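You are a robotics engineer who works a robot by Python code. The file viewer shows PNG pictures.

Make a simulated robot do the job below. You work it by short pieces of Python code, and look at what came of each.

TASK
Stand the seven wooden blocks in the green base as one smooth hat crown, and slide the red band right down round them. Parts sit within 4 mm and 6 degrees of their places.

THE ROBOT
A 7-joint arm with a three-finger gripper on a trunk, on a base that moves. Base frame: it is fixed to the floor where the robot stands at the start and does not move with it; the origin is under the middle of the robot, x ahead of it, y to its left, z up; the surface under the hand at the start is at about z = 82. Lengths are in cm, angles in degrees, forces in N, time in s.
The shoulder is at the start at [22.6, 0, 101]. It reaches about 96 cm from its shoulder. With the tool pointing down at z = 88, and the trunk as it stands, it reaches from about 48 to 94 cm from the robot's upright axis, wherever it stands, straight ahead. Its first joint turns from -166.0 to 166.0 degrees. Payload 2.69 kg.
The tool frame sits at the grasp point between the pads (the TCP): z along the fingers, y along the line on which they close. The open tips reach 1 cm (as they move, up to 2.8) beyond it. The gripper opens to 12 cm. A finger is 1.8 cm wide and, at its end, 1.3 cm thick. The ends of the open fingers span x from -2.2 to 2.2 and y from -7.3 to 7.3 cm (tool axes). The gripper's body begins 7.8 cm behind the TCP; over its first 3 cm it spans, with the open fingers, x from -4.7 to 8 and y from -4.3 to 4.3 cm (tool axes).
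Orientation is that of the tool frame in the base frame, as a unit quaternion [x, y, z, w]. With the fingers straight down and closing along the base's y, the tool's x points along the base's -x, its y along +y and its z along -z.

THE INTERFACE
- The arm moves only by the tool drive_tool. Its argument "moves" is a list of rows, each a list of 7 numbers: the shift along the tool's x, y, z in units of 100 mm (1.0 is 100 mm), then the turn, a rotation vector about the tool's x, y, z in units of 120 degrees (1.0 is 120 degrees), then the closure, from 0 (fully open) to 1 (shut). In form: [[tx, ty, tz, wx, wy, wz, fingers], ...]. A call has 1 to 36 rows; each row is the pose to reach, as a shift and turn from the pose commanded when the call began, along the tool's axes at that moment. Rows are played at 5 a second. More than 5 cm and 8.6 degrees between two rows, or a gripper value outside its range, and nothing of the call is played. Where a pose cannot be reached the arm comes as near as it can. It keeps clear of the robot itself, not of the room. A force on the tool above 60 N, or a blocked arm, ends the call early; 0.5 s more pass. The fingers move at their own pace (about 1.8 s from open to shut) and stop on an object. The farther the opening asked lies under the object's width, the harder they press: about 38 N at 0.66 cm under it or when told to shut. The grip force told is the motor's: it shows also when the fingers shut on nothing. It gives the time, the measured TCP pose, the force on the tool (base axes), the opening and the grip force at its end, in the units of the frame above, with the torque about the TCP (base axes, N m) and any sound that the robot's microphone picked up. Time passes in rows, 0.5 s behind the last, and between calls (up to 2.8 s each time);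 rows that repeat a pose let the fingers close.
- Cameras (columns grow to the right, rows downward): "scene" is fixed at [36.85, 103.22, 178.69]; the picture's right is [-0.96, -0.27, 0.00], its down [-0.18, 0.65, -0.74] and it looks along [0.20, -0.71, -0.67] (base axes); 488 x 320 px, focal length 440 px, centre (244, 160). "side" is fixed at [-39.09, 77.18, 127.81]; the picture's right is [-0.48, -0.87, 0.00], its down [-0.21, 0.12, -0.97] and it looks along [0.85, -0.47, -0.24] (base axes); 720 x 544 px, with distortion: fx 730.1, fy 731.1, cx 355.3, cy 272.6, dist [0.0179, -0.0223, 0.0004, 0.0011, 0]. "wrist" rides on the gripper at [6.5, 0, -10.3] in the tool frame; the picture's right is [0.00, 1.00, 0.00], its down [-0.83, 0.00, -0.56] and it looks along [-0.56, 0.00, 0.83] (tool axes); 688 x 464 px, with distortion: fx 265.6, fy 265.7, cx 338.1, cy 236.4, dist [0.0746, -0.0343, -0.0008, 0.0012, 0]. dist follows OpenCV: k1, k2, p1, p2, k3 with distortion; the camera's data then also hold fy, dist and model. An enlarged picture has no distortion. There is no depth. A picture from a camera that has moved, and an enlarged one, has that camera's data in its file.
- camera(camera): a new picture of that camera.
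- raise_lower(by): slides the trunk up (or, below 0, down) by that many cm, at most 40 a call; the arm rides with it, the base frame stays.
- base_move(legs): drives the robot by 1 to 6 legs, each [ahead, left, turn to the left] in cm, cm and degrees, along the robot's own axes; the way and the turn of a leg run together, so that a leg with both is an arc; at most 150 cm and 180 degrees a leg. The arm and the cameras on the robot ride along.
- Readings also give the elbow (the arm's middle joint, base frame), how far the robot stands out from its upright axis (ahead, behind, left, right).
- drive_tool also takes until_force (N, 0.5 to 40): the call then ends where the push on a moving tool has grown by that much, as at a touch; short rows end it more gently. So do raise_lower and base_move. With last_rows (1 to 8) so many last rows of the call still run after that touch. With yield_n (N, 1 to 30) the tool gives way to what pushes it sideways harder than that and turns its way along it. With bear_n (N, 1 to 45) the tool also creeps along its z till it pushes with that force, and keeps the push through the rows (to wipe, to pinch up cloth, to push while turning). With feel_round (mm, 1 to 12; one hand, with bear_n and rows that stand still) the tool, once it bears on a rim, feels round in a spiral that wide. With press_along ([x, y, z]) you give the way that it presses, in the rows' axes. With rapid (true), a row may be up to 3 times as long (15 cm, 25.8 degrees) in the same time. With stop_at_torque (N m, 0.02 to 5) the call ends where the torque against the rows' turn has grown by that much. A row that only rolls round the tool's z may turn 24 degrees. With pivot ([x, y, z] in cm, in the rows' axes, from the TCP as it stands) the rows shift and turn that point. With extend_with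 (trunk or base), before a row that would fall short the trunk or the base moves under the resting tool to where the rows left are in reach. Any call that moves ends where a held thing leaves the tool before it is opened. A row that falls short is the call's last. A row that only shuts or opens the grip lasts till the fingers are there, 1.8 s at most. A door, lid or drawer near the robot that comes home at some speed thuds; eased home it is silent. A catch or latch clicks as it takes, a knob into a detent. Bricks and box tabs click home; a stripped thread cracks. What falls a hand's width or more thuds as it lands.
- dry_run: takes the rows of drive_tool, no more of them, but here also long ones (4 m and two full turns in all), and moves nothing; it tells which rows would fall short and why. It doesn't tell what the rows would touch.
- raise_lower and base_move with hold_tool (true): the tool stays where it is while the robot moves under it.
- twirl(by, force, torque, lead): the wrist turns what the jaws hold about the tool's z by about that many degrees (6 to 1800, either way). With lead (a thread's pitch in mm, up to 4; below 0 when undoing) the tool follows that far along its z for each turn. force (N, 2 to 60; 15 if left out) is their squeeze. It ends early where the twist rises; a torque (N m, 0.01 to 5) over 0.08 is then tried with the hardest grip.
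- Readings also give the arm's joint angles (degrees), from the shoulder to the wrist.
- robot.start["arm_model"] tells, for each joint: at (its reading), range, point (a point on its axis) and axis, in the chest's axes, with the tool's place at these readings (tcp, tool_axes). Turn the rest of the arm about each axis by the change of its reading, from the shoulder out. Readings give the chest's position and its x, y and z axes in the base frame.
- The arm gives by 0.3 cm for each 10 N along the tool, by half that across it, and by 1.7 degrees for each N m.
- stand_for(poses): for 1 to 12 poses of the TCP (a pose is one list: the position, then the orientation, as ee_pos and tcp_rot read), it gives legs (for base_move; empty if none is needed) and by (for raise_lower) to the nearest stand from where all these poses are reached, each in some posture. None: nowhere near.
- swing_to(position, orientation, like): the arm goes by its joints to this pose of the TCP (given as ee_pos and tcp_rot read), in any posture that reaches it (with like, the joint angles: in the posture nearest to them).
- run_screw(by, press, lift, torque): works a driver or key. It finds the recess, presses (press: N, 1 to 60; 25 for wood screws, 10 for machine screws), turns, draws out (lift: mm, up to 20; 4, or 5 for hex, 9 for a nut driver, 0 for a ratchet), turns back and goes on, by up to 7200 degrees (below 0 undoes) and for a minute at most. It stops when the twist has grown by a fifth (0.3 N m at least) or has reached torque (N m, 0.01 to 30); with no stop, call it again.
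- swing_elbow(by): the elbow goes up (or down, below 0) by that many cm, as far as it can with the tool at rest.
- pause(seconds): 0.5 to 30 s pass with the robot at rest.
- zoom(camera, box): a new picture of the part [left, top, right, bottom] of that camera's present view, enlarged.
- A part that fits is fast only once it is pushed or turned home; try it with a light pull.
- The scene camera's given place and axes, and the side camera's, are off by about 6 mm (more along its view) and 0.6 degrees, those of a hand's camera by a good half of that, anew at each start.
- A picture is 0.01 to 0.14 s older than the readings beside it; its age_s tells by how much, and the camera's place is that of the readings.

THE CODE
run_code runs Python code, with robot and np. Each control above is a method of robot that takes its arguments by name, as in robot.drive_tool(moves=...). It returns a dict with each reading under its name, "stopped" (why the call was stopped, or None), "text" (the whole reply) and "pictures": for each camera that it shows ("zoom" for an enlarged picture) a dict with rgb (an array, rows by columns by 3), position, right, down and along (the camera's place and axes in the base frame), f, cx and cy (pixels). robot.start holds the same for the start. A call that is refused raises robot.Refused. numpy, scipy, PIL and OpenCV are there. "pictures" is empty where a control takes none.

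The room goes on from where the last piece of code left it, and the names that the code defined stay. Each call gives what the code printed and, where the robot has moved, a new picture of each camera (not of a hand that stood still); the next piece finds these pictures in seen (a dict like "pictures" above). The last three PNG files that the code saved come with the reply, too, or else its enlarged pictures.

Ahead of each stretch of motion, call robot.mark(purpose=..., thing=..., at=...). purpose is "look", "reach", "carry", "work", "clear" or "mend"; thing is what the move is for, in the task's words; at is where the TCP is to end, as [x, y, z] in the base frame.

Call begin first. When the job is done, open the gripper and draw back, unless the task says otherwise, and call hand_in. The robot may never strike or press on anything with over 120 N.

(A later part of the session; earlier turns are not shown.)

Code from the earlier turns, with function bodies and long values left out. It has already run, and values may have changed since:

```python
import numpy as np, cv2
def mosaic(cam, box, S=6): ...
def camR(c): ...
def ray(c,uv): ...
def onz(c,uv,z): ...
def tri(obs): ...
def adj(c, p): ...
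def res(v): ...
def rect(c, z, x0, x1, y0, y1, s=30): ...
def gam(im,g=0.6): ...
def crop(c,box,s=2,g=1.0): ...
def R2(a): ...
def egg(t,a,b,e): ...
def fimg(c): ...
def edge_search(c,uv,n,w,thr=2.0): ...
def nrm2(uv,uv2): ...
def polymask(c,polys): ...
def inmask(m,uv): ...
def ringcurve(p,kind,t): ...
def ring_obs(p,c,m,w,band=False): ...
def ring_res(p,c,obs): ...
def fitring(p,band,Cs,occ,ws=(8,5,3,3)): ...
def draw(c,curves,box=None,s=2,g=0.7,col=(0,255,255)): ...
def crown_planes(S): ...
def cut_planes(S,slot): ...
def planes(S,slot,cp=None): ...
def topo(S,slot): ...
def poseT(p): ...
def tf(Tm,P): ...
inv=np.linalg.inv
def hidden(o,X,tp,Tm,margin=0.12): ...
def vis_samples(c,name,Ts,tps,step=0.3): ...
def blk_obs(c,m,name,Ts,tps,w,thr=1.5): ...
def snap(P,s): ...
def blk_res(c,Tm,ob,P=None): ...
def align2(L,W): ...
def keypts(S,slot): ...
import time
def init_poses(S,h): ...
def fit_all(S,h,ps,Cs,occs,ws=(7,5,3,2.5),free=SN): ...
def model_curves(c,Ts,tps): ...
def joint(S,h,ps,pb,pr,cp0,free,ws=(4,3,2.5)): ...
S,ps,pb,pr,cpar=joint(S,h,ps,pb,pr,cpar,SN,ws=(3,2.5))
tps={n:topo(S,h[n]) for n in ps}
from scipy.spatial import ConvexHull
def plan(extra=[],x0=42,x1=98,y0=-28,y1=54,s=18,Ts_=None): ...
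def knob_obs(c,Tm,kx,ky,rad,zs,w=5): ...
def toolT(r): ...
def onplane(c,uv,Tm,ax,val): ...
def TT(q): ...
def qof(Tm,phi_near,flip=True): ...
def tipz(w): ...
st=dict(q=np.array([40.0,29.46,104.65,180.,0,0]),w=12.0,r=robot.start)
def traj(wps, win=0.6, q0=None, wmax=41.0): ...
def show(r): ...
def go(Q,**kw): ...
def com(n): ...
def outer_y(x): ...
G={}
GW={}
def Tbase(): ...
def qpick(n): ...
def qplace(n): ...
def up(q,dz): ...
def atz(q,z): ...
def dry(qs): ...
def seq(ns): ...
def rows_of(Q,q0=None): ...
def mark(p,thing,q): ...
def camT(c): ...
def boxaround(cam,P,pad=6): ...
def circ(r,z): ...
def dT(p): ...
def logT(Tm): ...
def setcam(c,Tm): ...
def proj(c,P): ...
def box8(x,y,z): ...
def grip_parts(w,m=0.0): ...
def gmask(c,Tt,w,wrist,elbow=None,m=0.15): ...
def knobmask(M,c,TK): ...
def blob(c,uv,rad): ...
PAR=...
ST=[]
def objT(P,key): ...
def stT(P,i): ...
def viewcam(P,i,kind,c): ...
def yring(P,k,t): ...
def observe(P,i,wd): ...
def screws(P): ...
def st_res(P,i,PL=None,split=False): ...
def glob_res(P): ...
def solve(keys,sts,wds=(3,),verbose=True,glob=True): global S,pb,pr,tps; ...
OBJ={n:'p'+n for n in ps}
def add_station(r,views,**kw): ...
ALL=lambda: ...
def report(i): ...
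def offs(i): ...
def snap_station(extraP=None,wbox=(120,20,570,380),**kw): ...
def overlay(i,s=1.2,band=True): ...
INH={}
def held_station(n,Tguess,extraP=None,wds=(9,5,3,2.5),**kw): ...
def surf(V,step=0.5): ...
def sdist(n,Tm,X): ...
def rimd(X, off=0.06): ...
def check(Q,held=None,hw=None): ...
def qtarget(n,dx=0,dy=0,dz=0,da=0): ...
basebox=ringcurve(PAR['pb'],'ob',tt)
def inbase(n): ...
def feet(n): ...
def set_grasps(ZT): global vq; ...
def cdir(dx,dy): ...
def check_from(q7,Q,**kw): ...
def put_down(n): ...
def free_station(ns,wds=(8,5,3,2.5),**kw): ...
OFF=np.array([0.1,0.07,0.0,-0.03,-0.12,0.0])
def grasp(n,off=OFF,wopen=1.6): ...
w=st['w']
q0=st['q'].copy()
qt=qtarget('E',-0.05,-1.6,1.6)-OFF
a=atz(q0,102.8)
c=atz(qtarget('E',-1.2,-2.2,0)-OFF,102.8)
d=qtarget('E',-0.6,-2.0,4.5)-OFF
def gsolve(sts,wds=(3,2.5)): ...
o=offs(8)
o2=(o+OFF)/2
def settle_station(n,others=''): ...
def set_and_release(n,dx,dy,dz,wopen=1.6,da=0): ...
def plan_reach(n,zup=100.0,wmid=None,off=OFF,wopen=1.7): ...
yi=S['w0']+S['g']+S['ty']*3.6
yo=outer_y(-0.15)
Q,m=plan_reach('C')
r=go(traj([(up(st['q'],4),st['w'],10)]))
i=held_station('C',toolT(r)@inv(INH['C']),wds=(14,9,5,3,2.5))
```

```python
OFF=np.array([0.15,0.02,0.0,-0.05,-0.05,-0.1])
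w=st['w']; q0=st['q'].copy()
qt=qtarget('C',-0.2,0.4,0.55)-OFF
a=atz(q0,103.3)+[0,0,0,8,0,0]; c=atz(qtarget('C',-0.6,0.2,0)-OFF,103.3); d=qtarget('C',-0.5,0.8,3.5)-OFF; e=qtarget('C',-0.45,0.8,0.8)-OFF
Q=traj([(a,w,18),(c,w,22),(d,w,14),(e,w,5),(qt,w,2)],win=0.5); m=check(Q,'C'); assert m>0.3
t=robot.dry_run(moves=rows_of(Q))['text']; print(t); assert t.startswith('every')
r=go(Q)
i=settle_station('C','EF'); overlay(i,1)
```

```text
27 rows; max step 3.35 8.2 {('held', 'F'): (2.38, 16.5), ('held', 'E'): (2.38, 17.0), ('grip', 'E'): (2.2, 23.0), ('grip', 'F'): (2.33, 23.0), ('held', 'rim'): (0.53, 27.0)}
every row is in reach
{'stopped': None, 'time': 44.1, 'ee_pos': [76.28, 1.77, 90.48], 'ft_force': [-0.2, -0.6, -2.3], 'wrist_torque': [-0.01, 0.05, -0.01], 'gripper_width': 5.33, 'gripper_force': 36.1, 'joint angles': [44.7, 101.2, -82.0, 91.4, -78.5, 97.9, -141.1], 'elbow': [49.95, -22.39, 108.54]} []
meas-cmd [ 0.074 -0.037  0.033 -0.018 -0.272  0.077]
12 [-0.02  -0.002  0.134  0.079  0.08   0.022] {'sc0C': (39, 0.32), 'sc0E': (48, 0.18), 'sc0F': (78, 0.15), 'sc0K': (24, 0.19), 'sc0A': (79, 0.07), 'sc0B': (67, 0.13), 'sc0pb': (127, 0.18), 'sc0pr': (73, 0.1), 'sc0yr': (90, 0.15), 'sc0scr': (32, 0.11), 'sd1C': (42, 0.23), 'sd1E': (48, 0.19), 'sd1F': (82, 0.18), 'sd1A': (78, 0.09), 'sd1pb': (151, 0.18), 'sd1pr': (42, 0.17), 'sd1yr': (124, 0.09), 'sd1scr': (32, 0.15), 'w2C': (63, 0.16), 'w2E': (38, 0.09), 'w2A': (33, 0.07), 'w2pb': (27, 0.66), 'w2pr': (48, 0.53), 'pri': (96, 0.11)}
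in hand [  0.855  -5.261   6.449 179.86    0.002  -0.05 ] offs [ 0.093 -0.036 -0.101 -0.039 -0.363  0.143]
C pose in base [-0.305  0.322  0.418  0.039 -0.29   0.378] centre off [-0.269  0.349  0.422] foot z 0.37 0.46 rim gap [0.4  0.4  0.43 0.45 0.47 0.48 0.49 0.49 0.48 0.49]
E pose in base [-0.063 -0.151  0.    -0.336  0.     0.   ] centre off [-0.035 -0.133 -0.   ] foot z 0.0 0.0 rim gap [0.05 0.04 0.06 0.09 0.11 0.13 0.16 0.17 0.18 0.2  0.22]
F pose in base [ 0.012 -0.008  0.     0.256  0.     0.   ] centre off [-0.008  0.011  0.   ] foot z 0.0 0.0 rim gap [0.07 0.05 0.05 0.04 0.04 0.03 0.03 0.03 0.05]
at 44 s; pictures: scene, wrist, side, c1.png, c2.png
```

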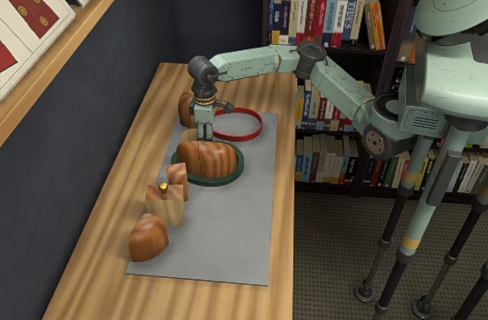

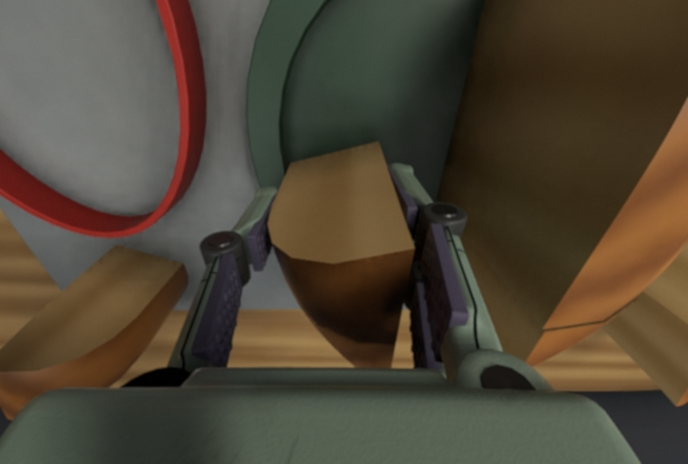

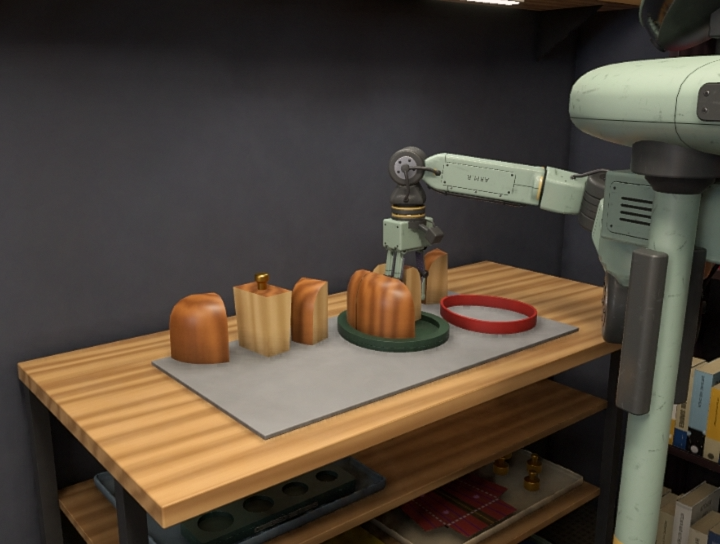

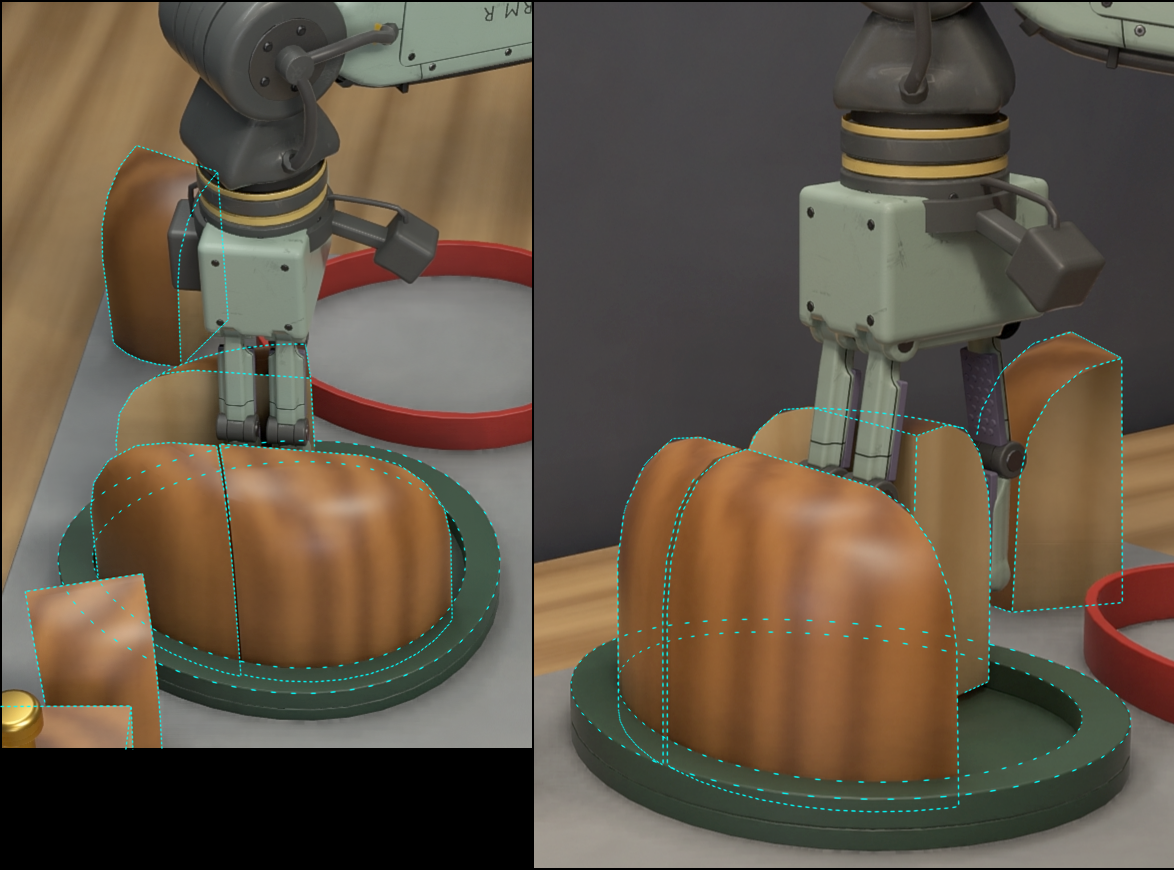

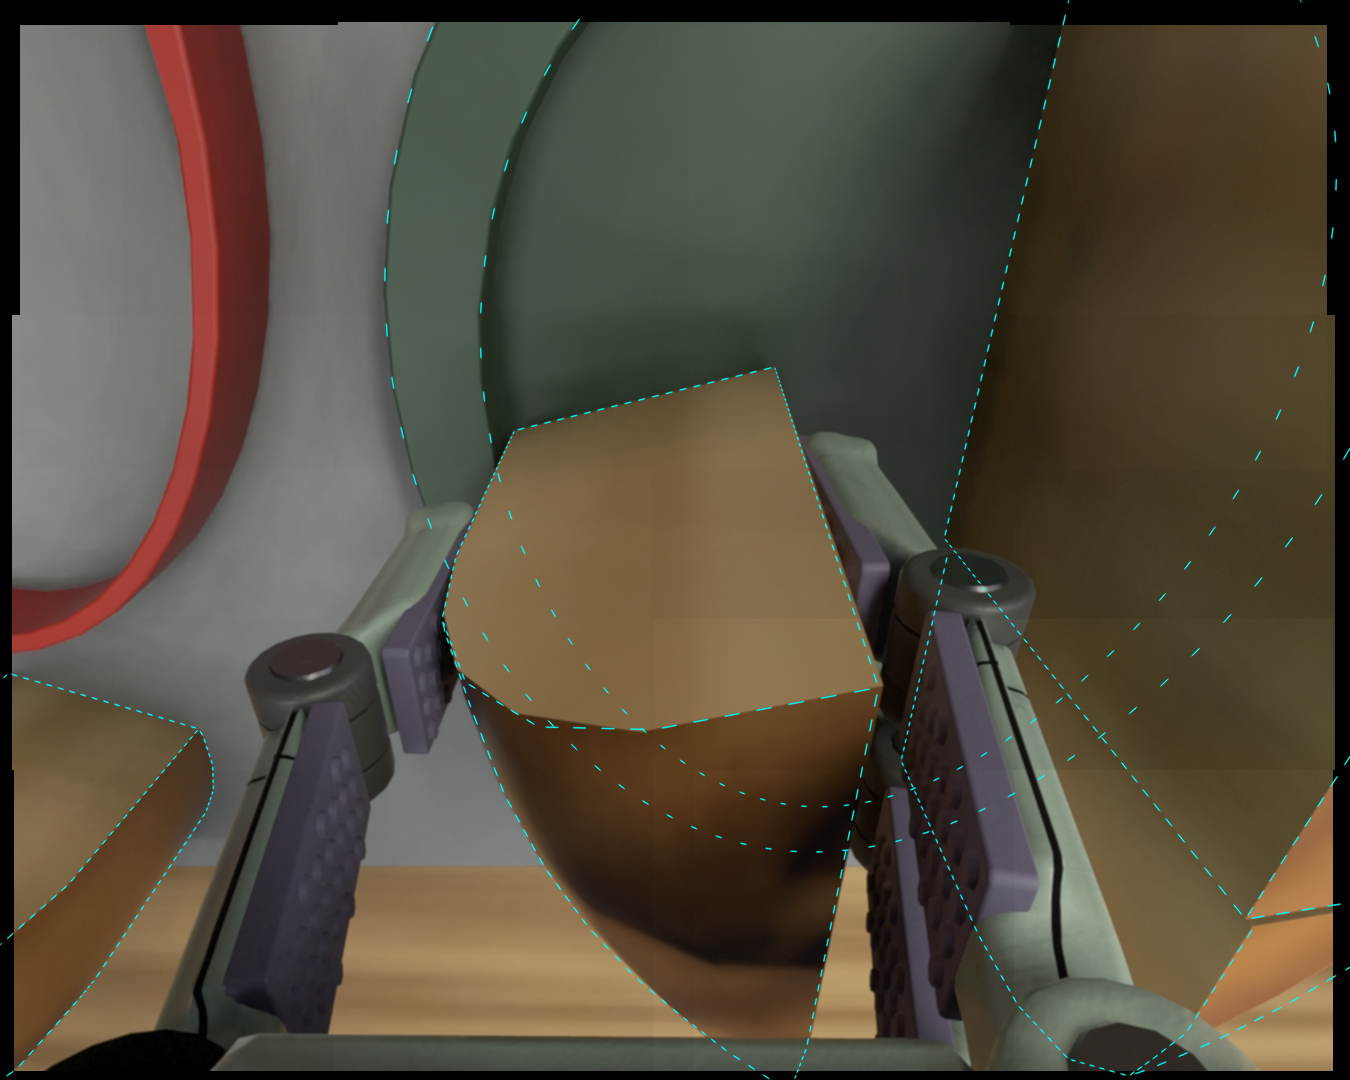

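```python
qt=qtarget('C',0.02,0.0,0.15)-offs(i); print(qt-st['q'])
r=go(traj([(qt,w,1.2)],win=0.3))
i=settle_station('C')
```

```text
[ 0.334 -0.305 -0.288 -0.039  0.348 -0.325]
{'stopped': None, 'time': 45.1, 'ee_pos': [76.64, 1.47, 90.21], 'ft_force': [-1.6, -0.4, -2.2], 'wrist_torque': [0.04, 0.07, 0.07], 'gripper_width': 5.33, 'gripper_force': 36.1, 'joint angles': [45.0, 100.8, -82.0, 90.9, -78.7, 97.5, -142.0], 'elbow': [50.11, -22.66, 108.4]} []
meas-cmd [ 0.1   -0.032  0.052  0.135 -0.031  0.22 ]
13 [-0.02   0.024  0.057  0.027  0.047  0.044] {'sc0C': (38, 0.19), 'sc0E': (52, 0.23), 'sc0F': (80, 0.12), 'sc0K': (24, 0.19), 'sc0A': (76, 0.09), 'sc0B': (67, 0.12), 'sc0pb': (127, 0.18), 'sc0pr': (77, 0.1), 'sc0yr': (90, 0.18), 'sc0scr': (32, 0.12), 'sd1C': (42, 0.24), 'sd1E': (81, 0.28), 'sd1F': (87, 0.15), 'sd1A': (76, 0.09), 'sd1pb': (150, 0.19), 'sd1pr': (45, 0.16), 'sd1yr': (123, 0.07), 'sd1scr': (32, 0.12), 'w2C': (62, 0.18), 'w2E': (40, 0.12), 'w2A': (34, 0.12), 'w2pb': (22, 0.78), 'w2pr': (46, 0.61), 'pri': (96, 0.08)}
in hand [  0.856  -5.262   6.444 179.736  -0.02   -0.045] offs [ 0.116 -0.005 -0.005  0.091 -0.065  0.263]
C pose in base [0.016 0.062 0.283 0.255 0.336 0.064] centre off [0.042 0.046 0.252] foot z 0.24 0.27 rim gap [0.11 0.1  0.1  0.1  0.1  0.1  0.09 0.09 0.08 0.1 ]
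at 45 s; pictures: scene, wrist, side, 386_zoom.png, 387_zoom.png, 388_zoom.png
```

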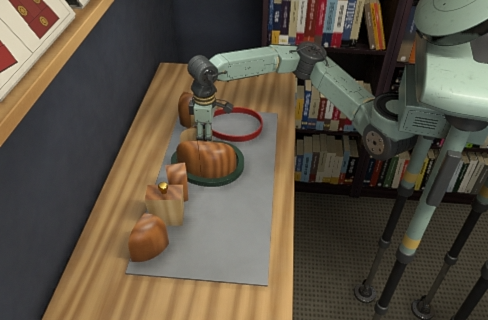

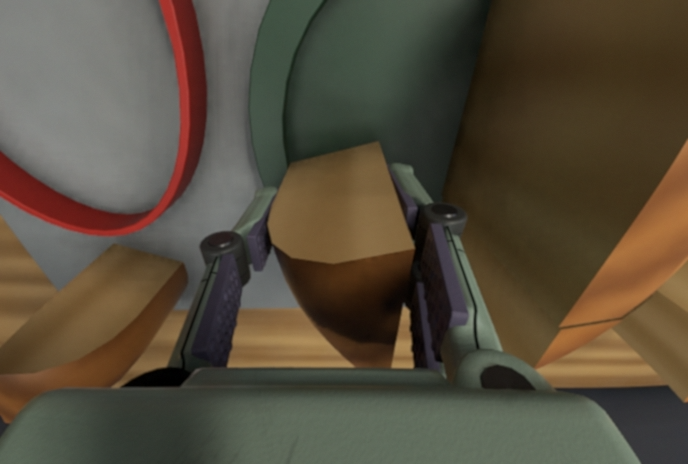

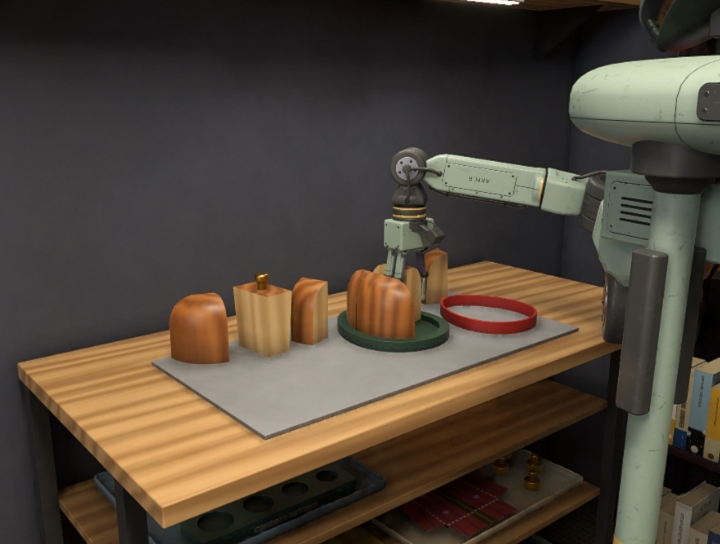

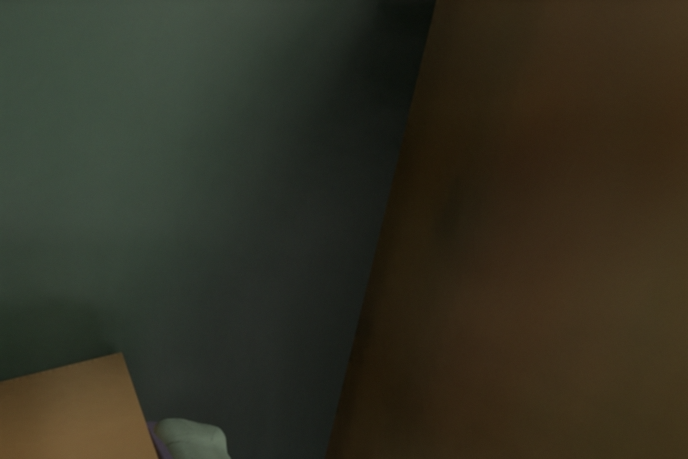

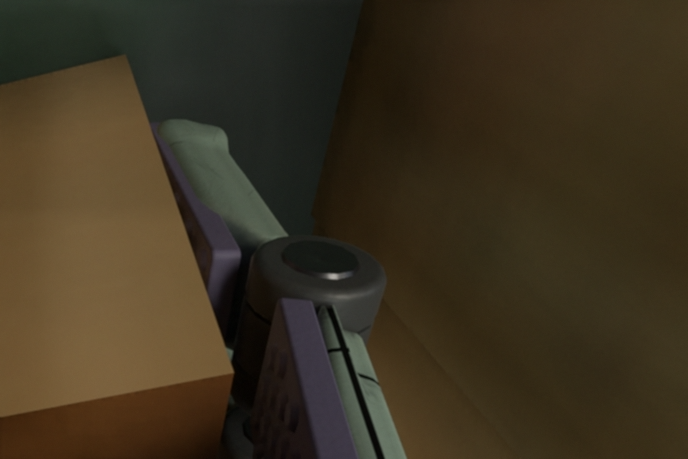

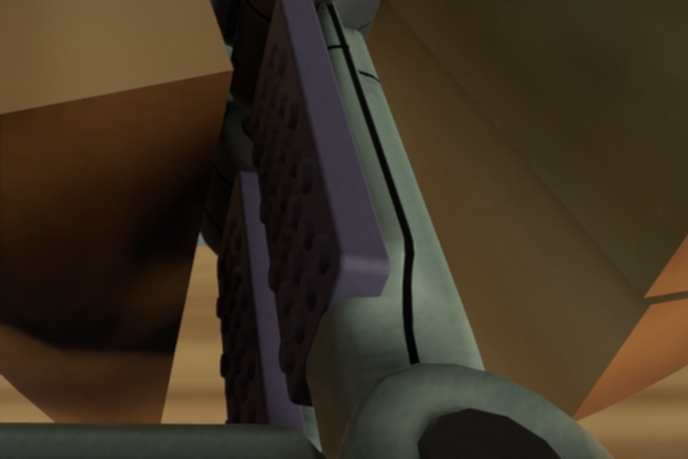

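```python
r=set_and_release('C',0.0,-0.03,-0.28); put_down('C')
n='D'; qg=qpick(n); qc=qg-np.array([0.08,0.08,0.05,0,0,0]); wn=GW[n]
a=atz(st['q'],99.8); a[4:]=0
b=np.array([70.5,33,99.3,105,0,0]); c=atz(qc,98.2)+[-1.0,0,0,0,0,0]
Q=traj([(a,st['w'],13),(b,wn+2.6,22),(c,wn+2.6,14),(atz(qc,96),wn+2.6,8),(qc,wn+1.7,9)],win=0.5); m=check(Q); assert m>0.3
Q=np.vstack([Q]+[np.r_[qc,x] for x in (wn+0.9,wn+0.3,wn-0.4,wn-1.1,wn-1.1)])
t=robot.dry_run(moves=rows_of(Q))['text']; print(t); assert t.startswith('every')
mark('reach','D',qg); r=go(Q)
i=held_station('D',poseT(ps['D']),np.vstack([basebox,basebox+[0,0,12]])); solve([OBJ['C']],[i],(4,2.5),verbose=False,glob=False); feet('C'); overlay(i,0.8)
```

```text
{'stopped': None, 'time': 46.8, 'ee_pos': [76.52, 1.49, 89.75], 'ft_force': [0.1, 0.5, 0.4], 'wrist_torque': [0.01, -0.01, -0.04], 'gripper_width': 6.99, 'gripper_force': 0.0, 'joint angles': [45.3, 100.5, -82.2, 91.7, -79.3, 96.9, -141.8], 'elbow': [49.91, -22.7, 108.2]} [('mean force', [-0.37, 0.24, 0.56])]
meas-cmd [-0.025  0.018 -0.128  0.135 -0.116 -0.131]
26 rows; max step 3.09 8.13 {('grip', 'C'): (0.43, 0.5), ('grip', 'E'): (2.1, 0.5), ('grip', 'F'): (2.15, 5.5), ('grip', 'K'): (0.33, 15.5), ('grip', 'D'): (0.42, 26.0)}
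every row is in reach
{'stopped': None, 'time': 54.1, 'ee_pos': [77.81, 41.47, 88.81], 'ft_force': [-0.4, 0.1, 0.1], 'wrist_torque': [-0.02, -0.02, 0.01], 'gripper_width': 5.35, 'gripper_force': 36.3, 'joint angles': [-17.2, 104.4, -102.6, 39.9, -71.2, 93.4, -24.1], 'elbow': [55.21, 13.74, 109.23]} [('mean force', [0.23, 0.22, 0.4])]
meas-cmd [ 0.024  0.062 -0.206 -0.1   -0.235  0.102]
14 [ 0.003  0.094 -0.021 -0.001  0.022 -0.084] {'sc0D': (22, 0.08), 'sc0K': (118, 0.19), 'sc0A': (11, 0.06), 'sc0B': (26, 0.14), 'sc0pb': (77, 0.25), 'sc0yr': (84, 0.21), 'sc0scr': (32, 0.07), 'sd1C': (112, 1.04), 'sd1D': (69, 0.22), 'sd1E': (103, 0.27), 'sd1F': (88, 0.14), 'sd1K': (229, 0.07), 'sd1A': (80, 0.1), 'sd1B': (148, 0.15), 'sd1pb': (153, 0.23), 'sd1pr': (37, 0.18), 'sd1yr': (122, 0.07), 'sd1scr': (32, 0.05), 'w2D': (52, 0.16), 'pri': (96, 0.06)}
block [ 82.476  37.127  82.64  -99.931   0.009   0.053] tool in block [ -3.476  -5.257   6.186 180.037  -0.005  -0.227] planned [ -3.5    -5.296   6.415 180.      0.      0.   ]
C pose in base [ 0.046  0.001  0.    -0.016  0.     0.   ] centre off [ 0.044  0.    -0.   ] foot z 0.0 0.0 rim gap [0.05 0.04 0.03 0.03 0.02 0.02 0.02 0.01 0.01 0.03]
at 54 s; pictures: scene, wrist, side, c1.png, c2.png
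```

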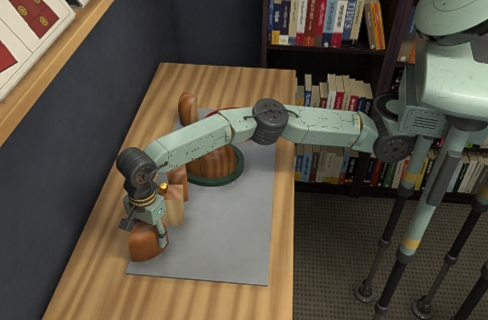

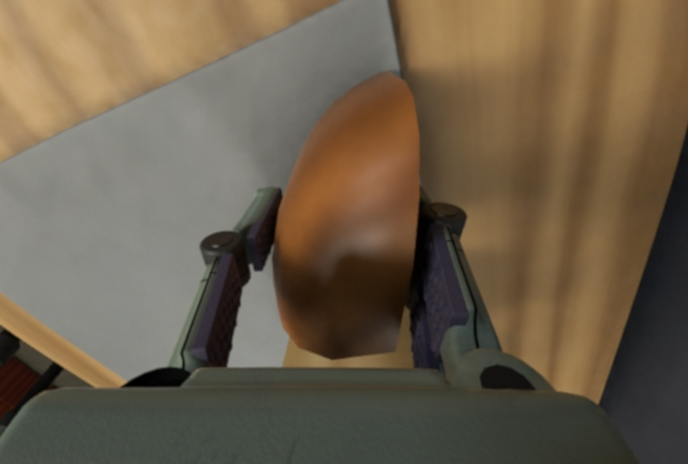

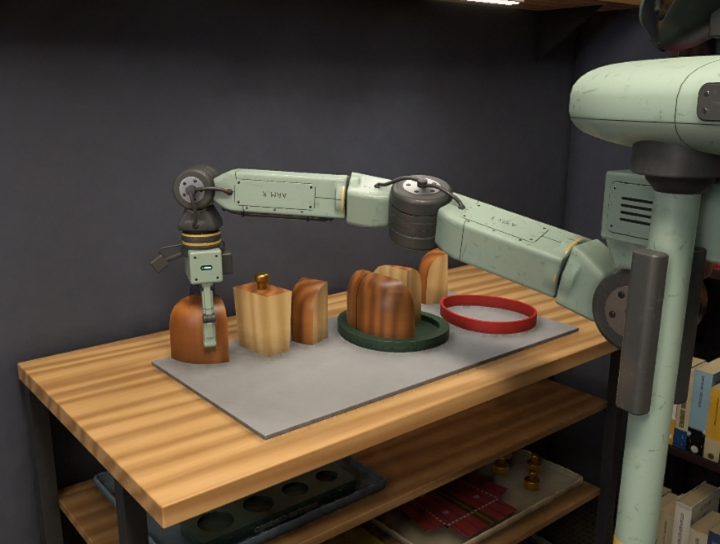

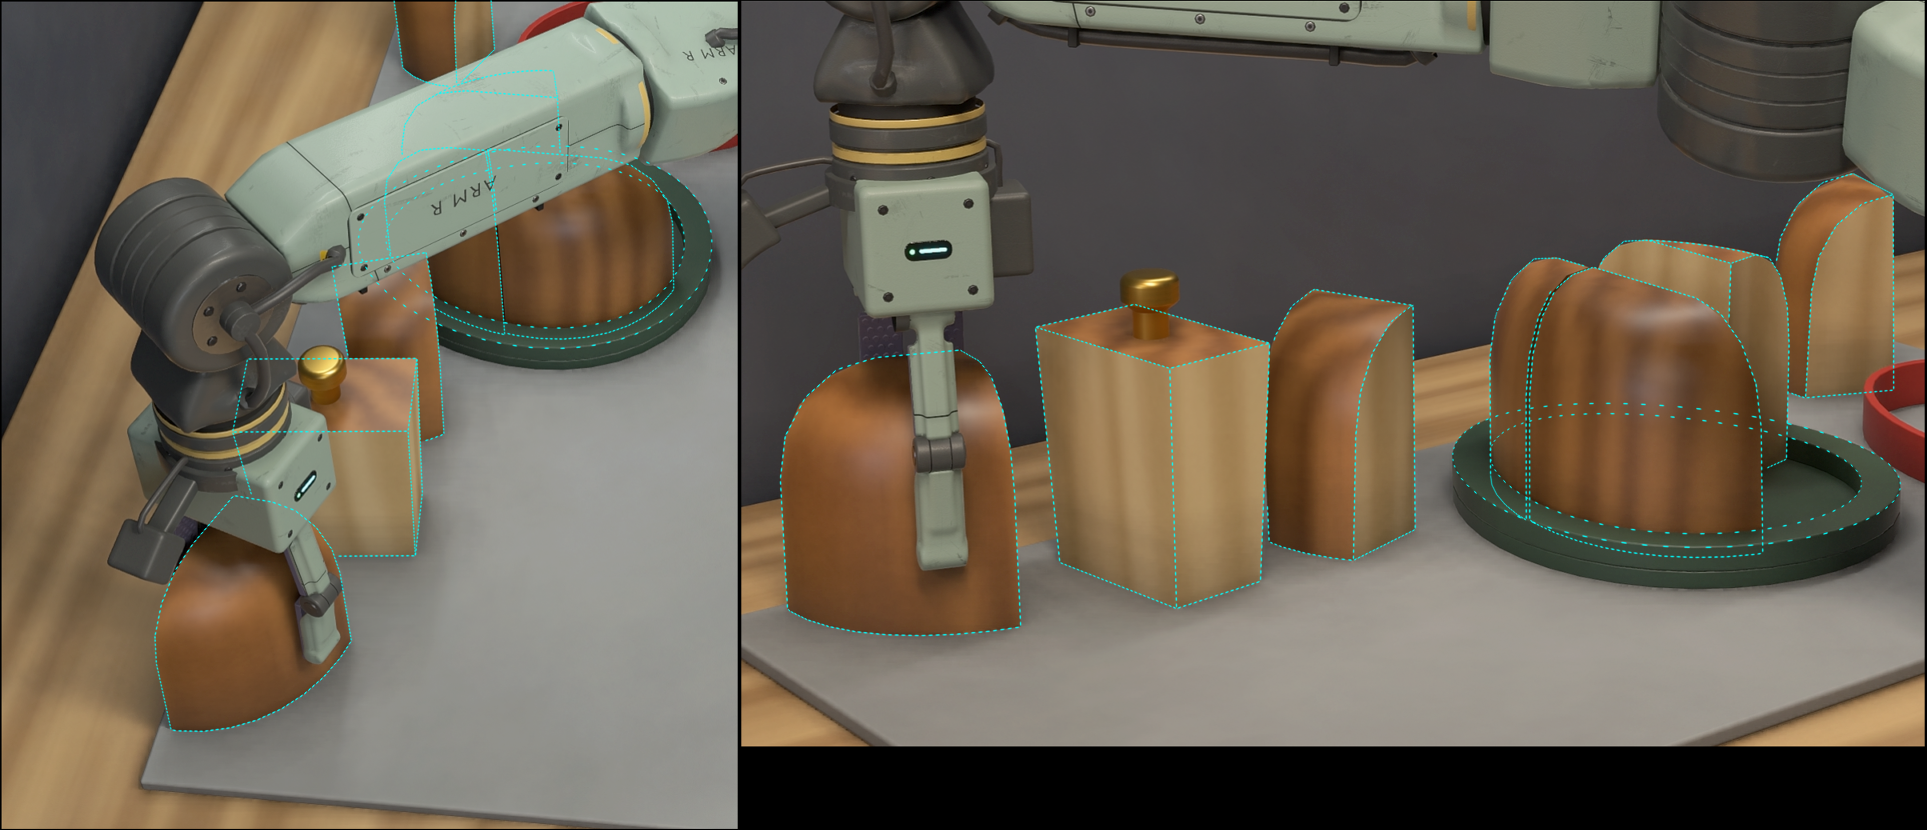

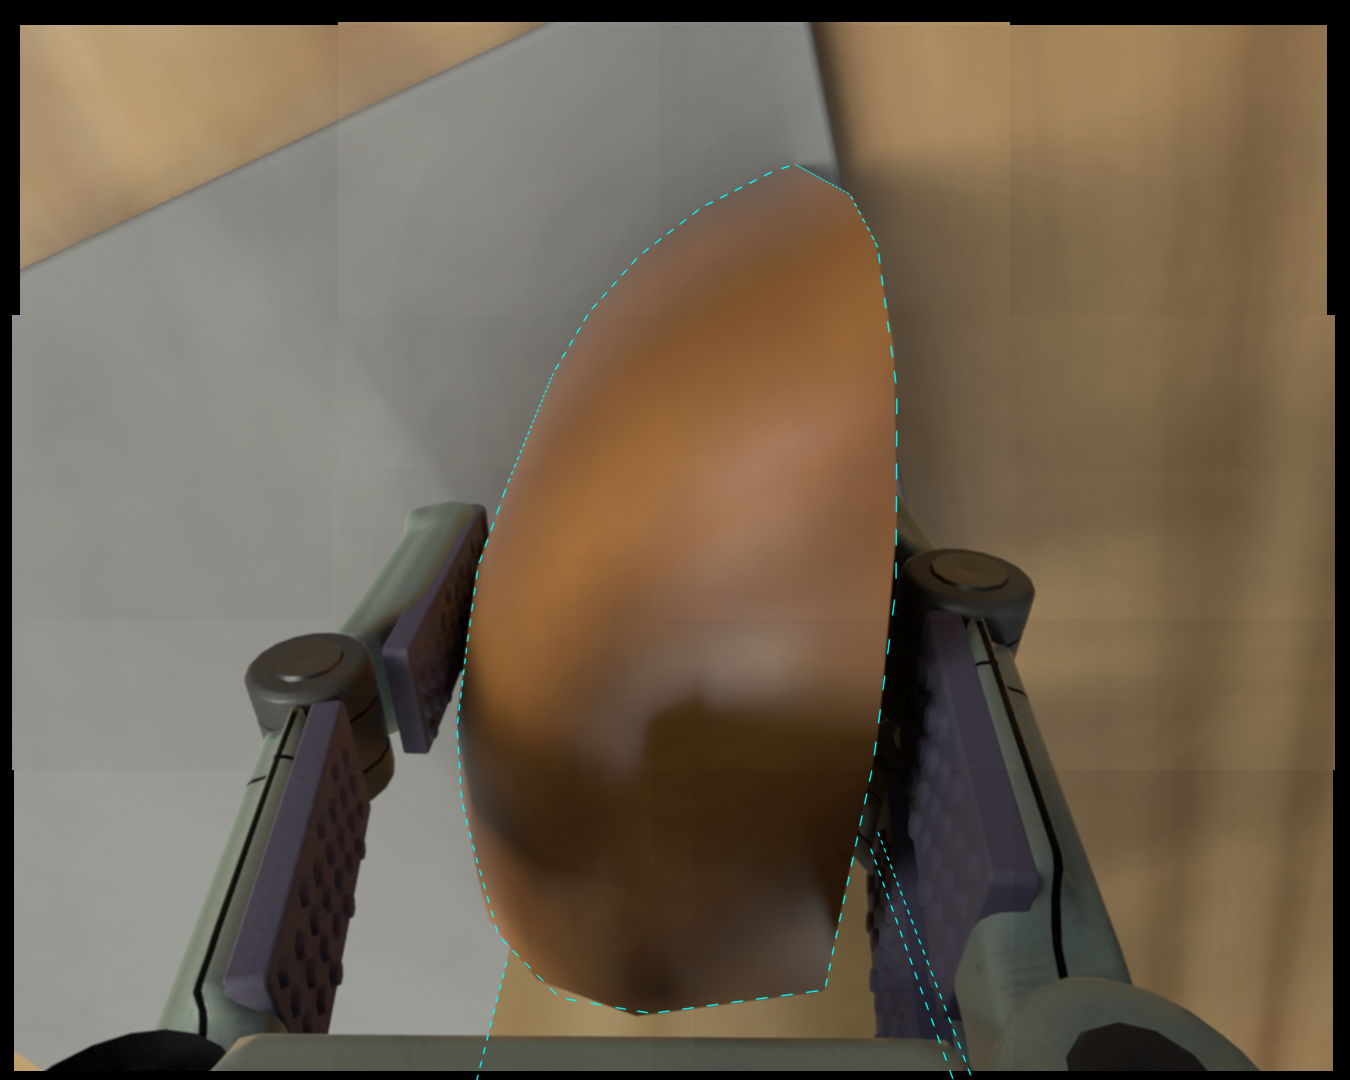

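```python
from scipy.optimize import minimize
def footpoly(n,z=0):
    V=tps[n]['V']; Q=V[np.abs(V[:,2]-z)<1e-3]; return Q[ConvexHull(Q[:,:2]).vertices]
def sep(A,B):
    best=-9
    for P,Qp in((A,B),(B,A)):
        tg=np.roll(P[:,:2],-1,0)-P[:,:2]; n=np.c_[tg[:,1],-tg[:,0]]; n/=np.linalg.norm(n,axis=1)[:,None]
        best=max(best,((Qp[:,:2]@n.T)-(n*P[:,:2]).sum(1)).min(0).max())
    return best
Cp=tf(objT(PAR,OBJ['C']),footpoly('C')); Dp=footpoly('D'); piv=np.array([-1.65,-2.47])
def Dpose(dx,dy,da): 
    t=piv+[dx,dy]-R2(da)@piv; return t[0],t[1],da
def gaps(dx,dy,da):
    x,y,a=Dpose(dx,dy,da); X=tf(Tbase()@poseT([x,y,0,a]),Dp); return sep(X,Cp),rimd(X,0.02).min()
for da,dy in((0,0),(0,0.1),(0,0.5),(-2,0.15),(-4,0.25),(-8,0.4),(-12,0.5),(-15,0.55),(-15,0.3)):
    xs=np.linspace(-0.8,0.3,111); g=np.array([gaps(x,dy,da) for x in xs]); k=g.min(1).argmax(); print(da,dy,xs[k].round(2),g[k])
```

```text
0 0 0.09 [0.042 0.042]
0 0.1 0.01 [0.096 0.09 ]
0 0.5 -0.1 [0.106 0.105]
-2 0.15 -0.04 [0.14  0.133]
-4 0.25 -0.09 [0.178 0.184]
-8 0.4 -0.18 [0.271 0.267]
-12 0.5 -0.24 [0.357 0.356]
-15 0.55 -0.28 [0.424 0.418]
-15 0.3 -0.1 [0.24 0.24]
at 54 s; pictures: none, as the robot has not moved
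```

```python
def qD(dx,dy,da,dz):
    x,y,a=Dpose(dx,dy,da); return qtarget('D',x,y,dz,a)
OFF=np.array([0.12,0.0,-0.03,-0.03,-0.1,0.0])
w=st['w']; q0=st['q'].copy()
qt=qD(-0.5,0.55,-14,1.7)-OFF
a=up(q0,3); b=np.array([69,40.5,97.5,92,0,0]); b2=np.array([66.5,24,103.2,128,0,0]); c=atz(qD(-2.0,0,-14,0)-OFF,103.2); d=qD(-1.2,0.4,-14,4.5)-OFF
Q=traj([(a,w,9),(b,w,18),(b2,w,22),(c,w,22),(d,w,13),(qt,w,5)],win=0.5); m=check(Q,'D'); assert m>0.3
t=robot.dry_run(moves=rows_of(Q))['text']; print(t); assert t.startswith('every')
assert check(Q[:20],'D')>1.2
mark('carry','D',qtarget('D')); r=go(Q)
i=settle_station('D','C'); overlay(i,1)
def Dgap(): 
    for z in(0,S['H']): print('gap to C',z,sep(tf(objT(PAR,OBJ['D']),footpoly('D',z)),tf(objT(PAR,OBJ['C']),footpoly('C',z))))
Dgap()
```

```text
24 rows; max step 3.97 8.07 {('grip', 'K'): (2.47, 7.0), ('held', 'K'): (1.47, 7.5), ('held', 'C'): (0.61, 24.0), ('held', 'E'): (2.26, 15.5), ('grip', 'C'): (0.55, 22.0), ('grip', 'E'): (1.49, 24.0), ('held', 'rim'): (0.58, 24.0)}
every row is in reach
20 rows; max step 3.97 8.07 {('grip', 'K'): (2.47, 7.0), ('held', 'K'): (1.47, 7.5), ('held', 'C'): (1.26, 20.0), ('held', 'E'): (2.26, 15.5), ('grip', 'C'): (0.97, 20.0), ('grip', 'E'): (1.75, 20.0)}
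Traceback (most recent call last):
  File "code37", line 10, in <module>
    assert check(Q[:20],'D')>1.2
           ^^^^^^^^^^^^^^^^^^^^^
AssertionError
at 54 s; pictures: scene, wrist, side
```

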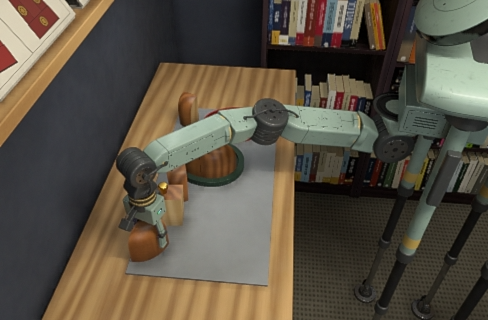

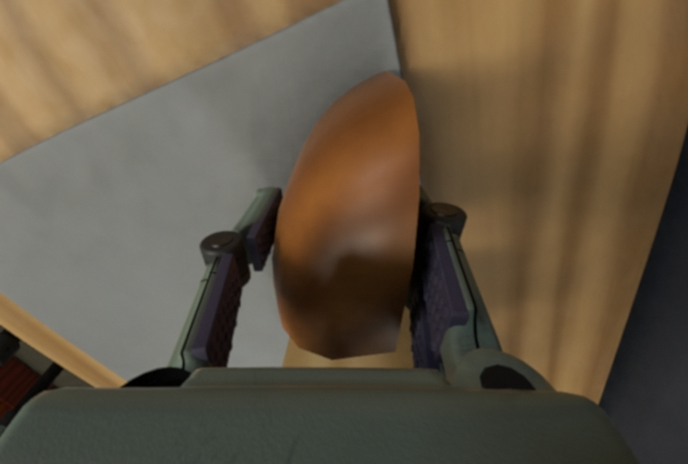

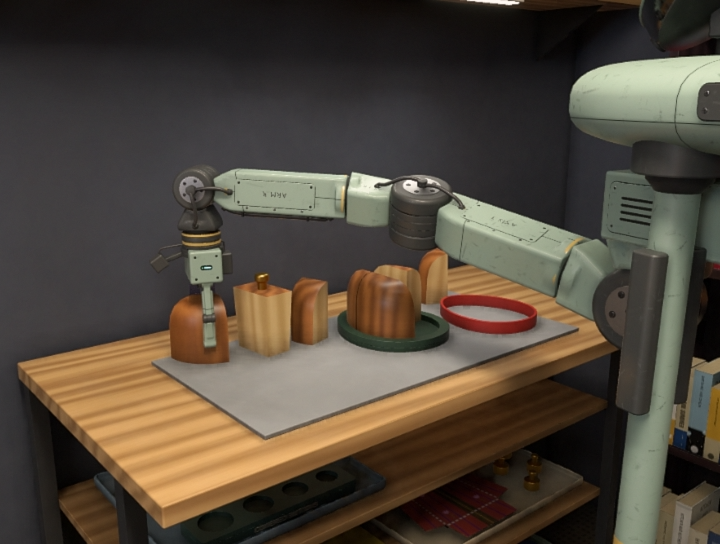

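```python
b=np.array([67.5,41,97.5,92,0,0]); b2=np.array([66,24,103.2,128,0,0]); d=qD(-1.5,0.6,-14,4.5)-OFF
Q=traj([(a,w,9),(b,w,18),(b2,w,22),(c,w,22),(d,w,13),(qt,w,5)],win=0.5); m=check(Q,'D'); assert m>0.4
t=robot.dry_run(moves=rows_of(Q))['text']; print(t); assert t.startswith('every')
mark('carry','D',qtarget('D')); r=go(Q)
i=settle_station('D','C'); overlay(i,1)
def Dgap(): 
    for z in(0,S['H']): print('gap to C',z,sep(tf(objT(PAR,OBJ['D']),footpoly('D',z)),tf(objT(PAR,OBJ['C']),footpoly('C',z))))
Dgap()
```

```text
25 rows; max step 3.94 7.89 {('held', 'K'): (2.25, 8.0), ('held', 'C'): (0.61, 25.0), ('held', 'E'): (2.08, 16.5), ('grip', 'C'): (0.56, 25.0), ('grip', 'E'): (1.49, 25.0), ('held', 'rim'): (0.58, 25.0)}
every row is in reach
{'stopped': None, 'time': 59.4, 'ee_pos': [70.89, 1.53, 91.15], 'ft_force': [-0.9, -0.9, -2.2], 'wrist_torque': [-0.02, 0.0, -0.04], 'gripper_width': 5.35, 'gripper_force': 36.8, 'joint angles': [51.6, 102.9, -79.9, 103.3, -75.0, 96.4, -121.6], 'elbow': [46.98, -24.86, 109.91]} []
meas-cmd [-0.049 -0.098 -0.224 -0.136  0.029 -0.008]
15 [-0.106  0.006 -0.116 -0.084  0.049  0.066] {'sc0C': (70, 0.45), 'sc0D': (85, 0.29), 'sc0E': (66, 0.23), 'sc0F': (94, 0.12), 'sc0K': (24, 0.18), 'sc0A': (172, 0.13), 'sc0B': (67, 0.12), 'sc0pb': (103, 0.22), 'sc0pr': (37, 0.12), 'sc0yr': (93, 0.26), 'sc0scr': (24, 0.1), 'sd1C': (28, 0.66), 'sd1D': (98, 0.18), 'sd1E': (77, 0.24), 'sd1F': (84, 0.14), 'sd1A': (12, 0.17), 'sd1pb': (115, 0.17), 'sd1pr': (91, 0.17), 'sd1yr': (123, 0.07), 'sd1scr': (32, 0.14), 'w2D': (84, 0.12), 'w2E': (100, 0.33), 'w2pb': (19, 0.28), 'w2pr': (64, 0.16), 'pri': (96, 0.12)}
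in hand [ -3.475  -5.259   6.189 179.96   -0.028  -0.247] offs [ 0.057 -0.101 -0.108 -0.202  0.116  0.034]
D pose in base [ -0.025   0.009   1.637 -14.095   0.246   0.012] centre off [-1.097  1.181  1.622] foot z 1.6 1.64 rim gap [0.1  0.09 0.16 0.24 0.33 0.42 0.48 0.5  0.46 0.4 ]
C pose in base [ 0.033  0.059  0.    -0.257  0.     0.   ] centre off [ 0.012  0.046 -0.   ] foot z 0.0 0.0 rim gap [0.11 0.1  0.09 0.09 0.08 0.07 0.06 0.05 0.04 0.06]
gap to C 0 0.6895063805758355
gap to C 11.018471815864409 0.7825239590339663
at 59 s; pictures: scene, wrist, side, c1.png, c2.png
```

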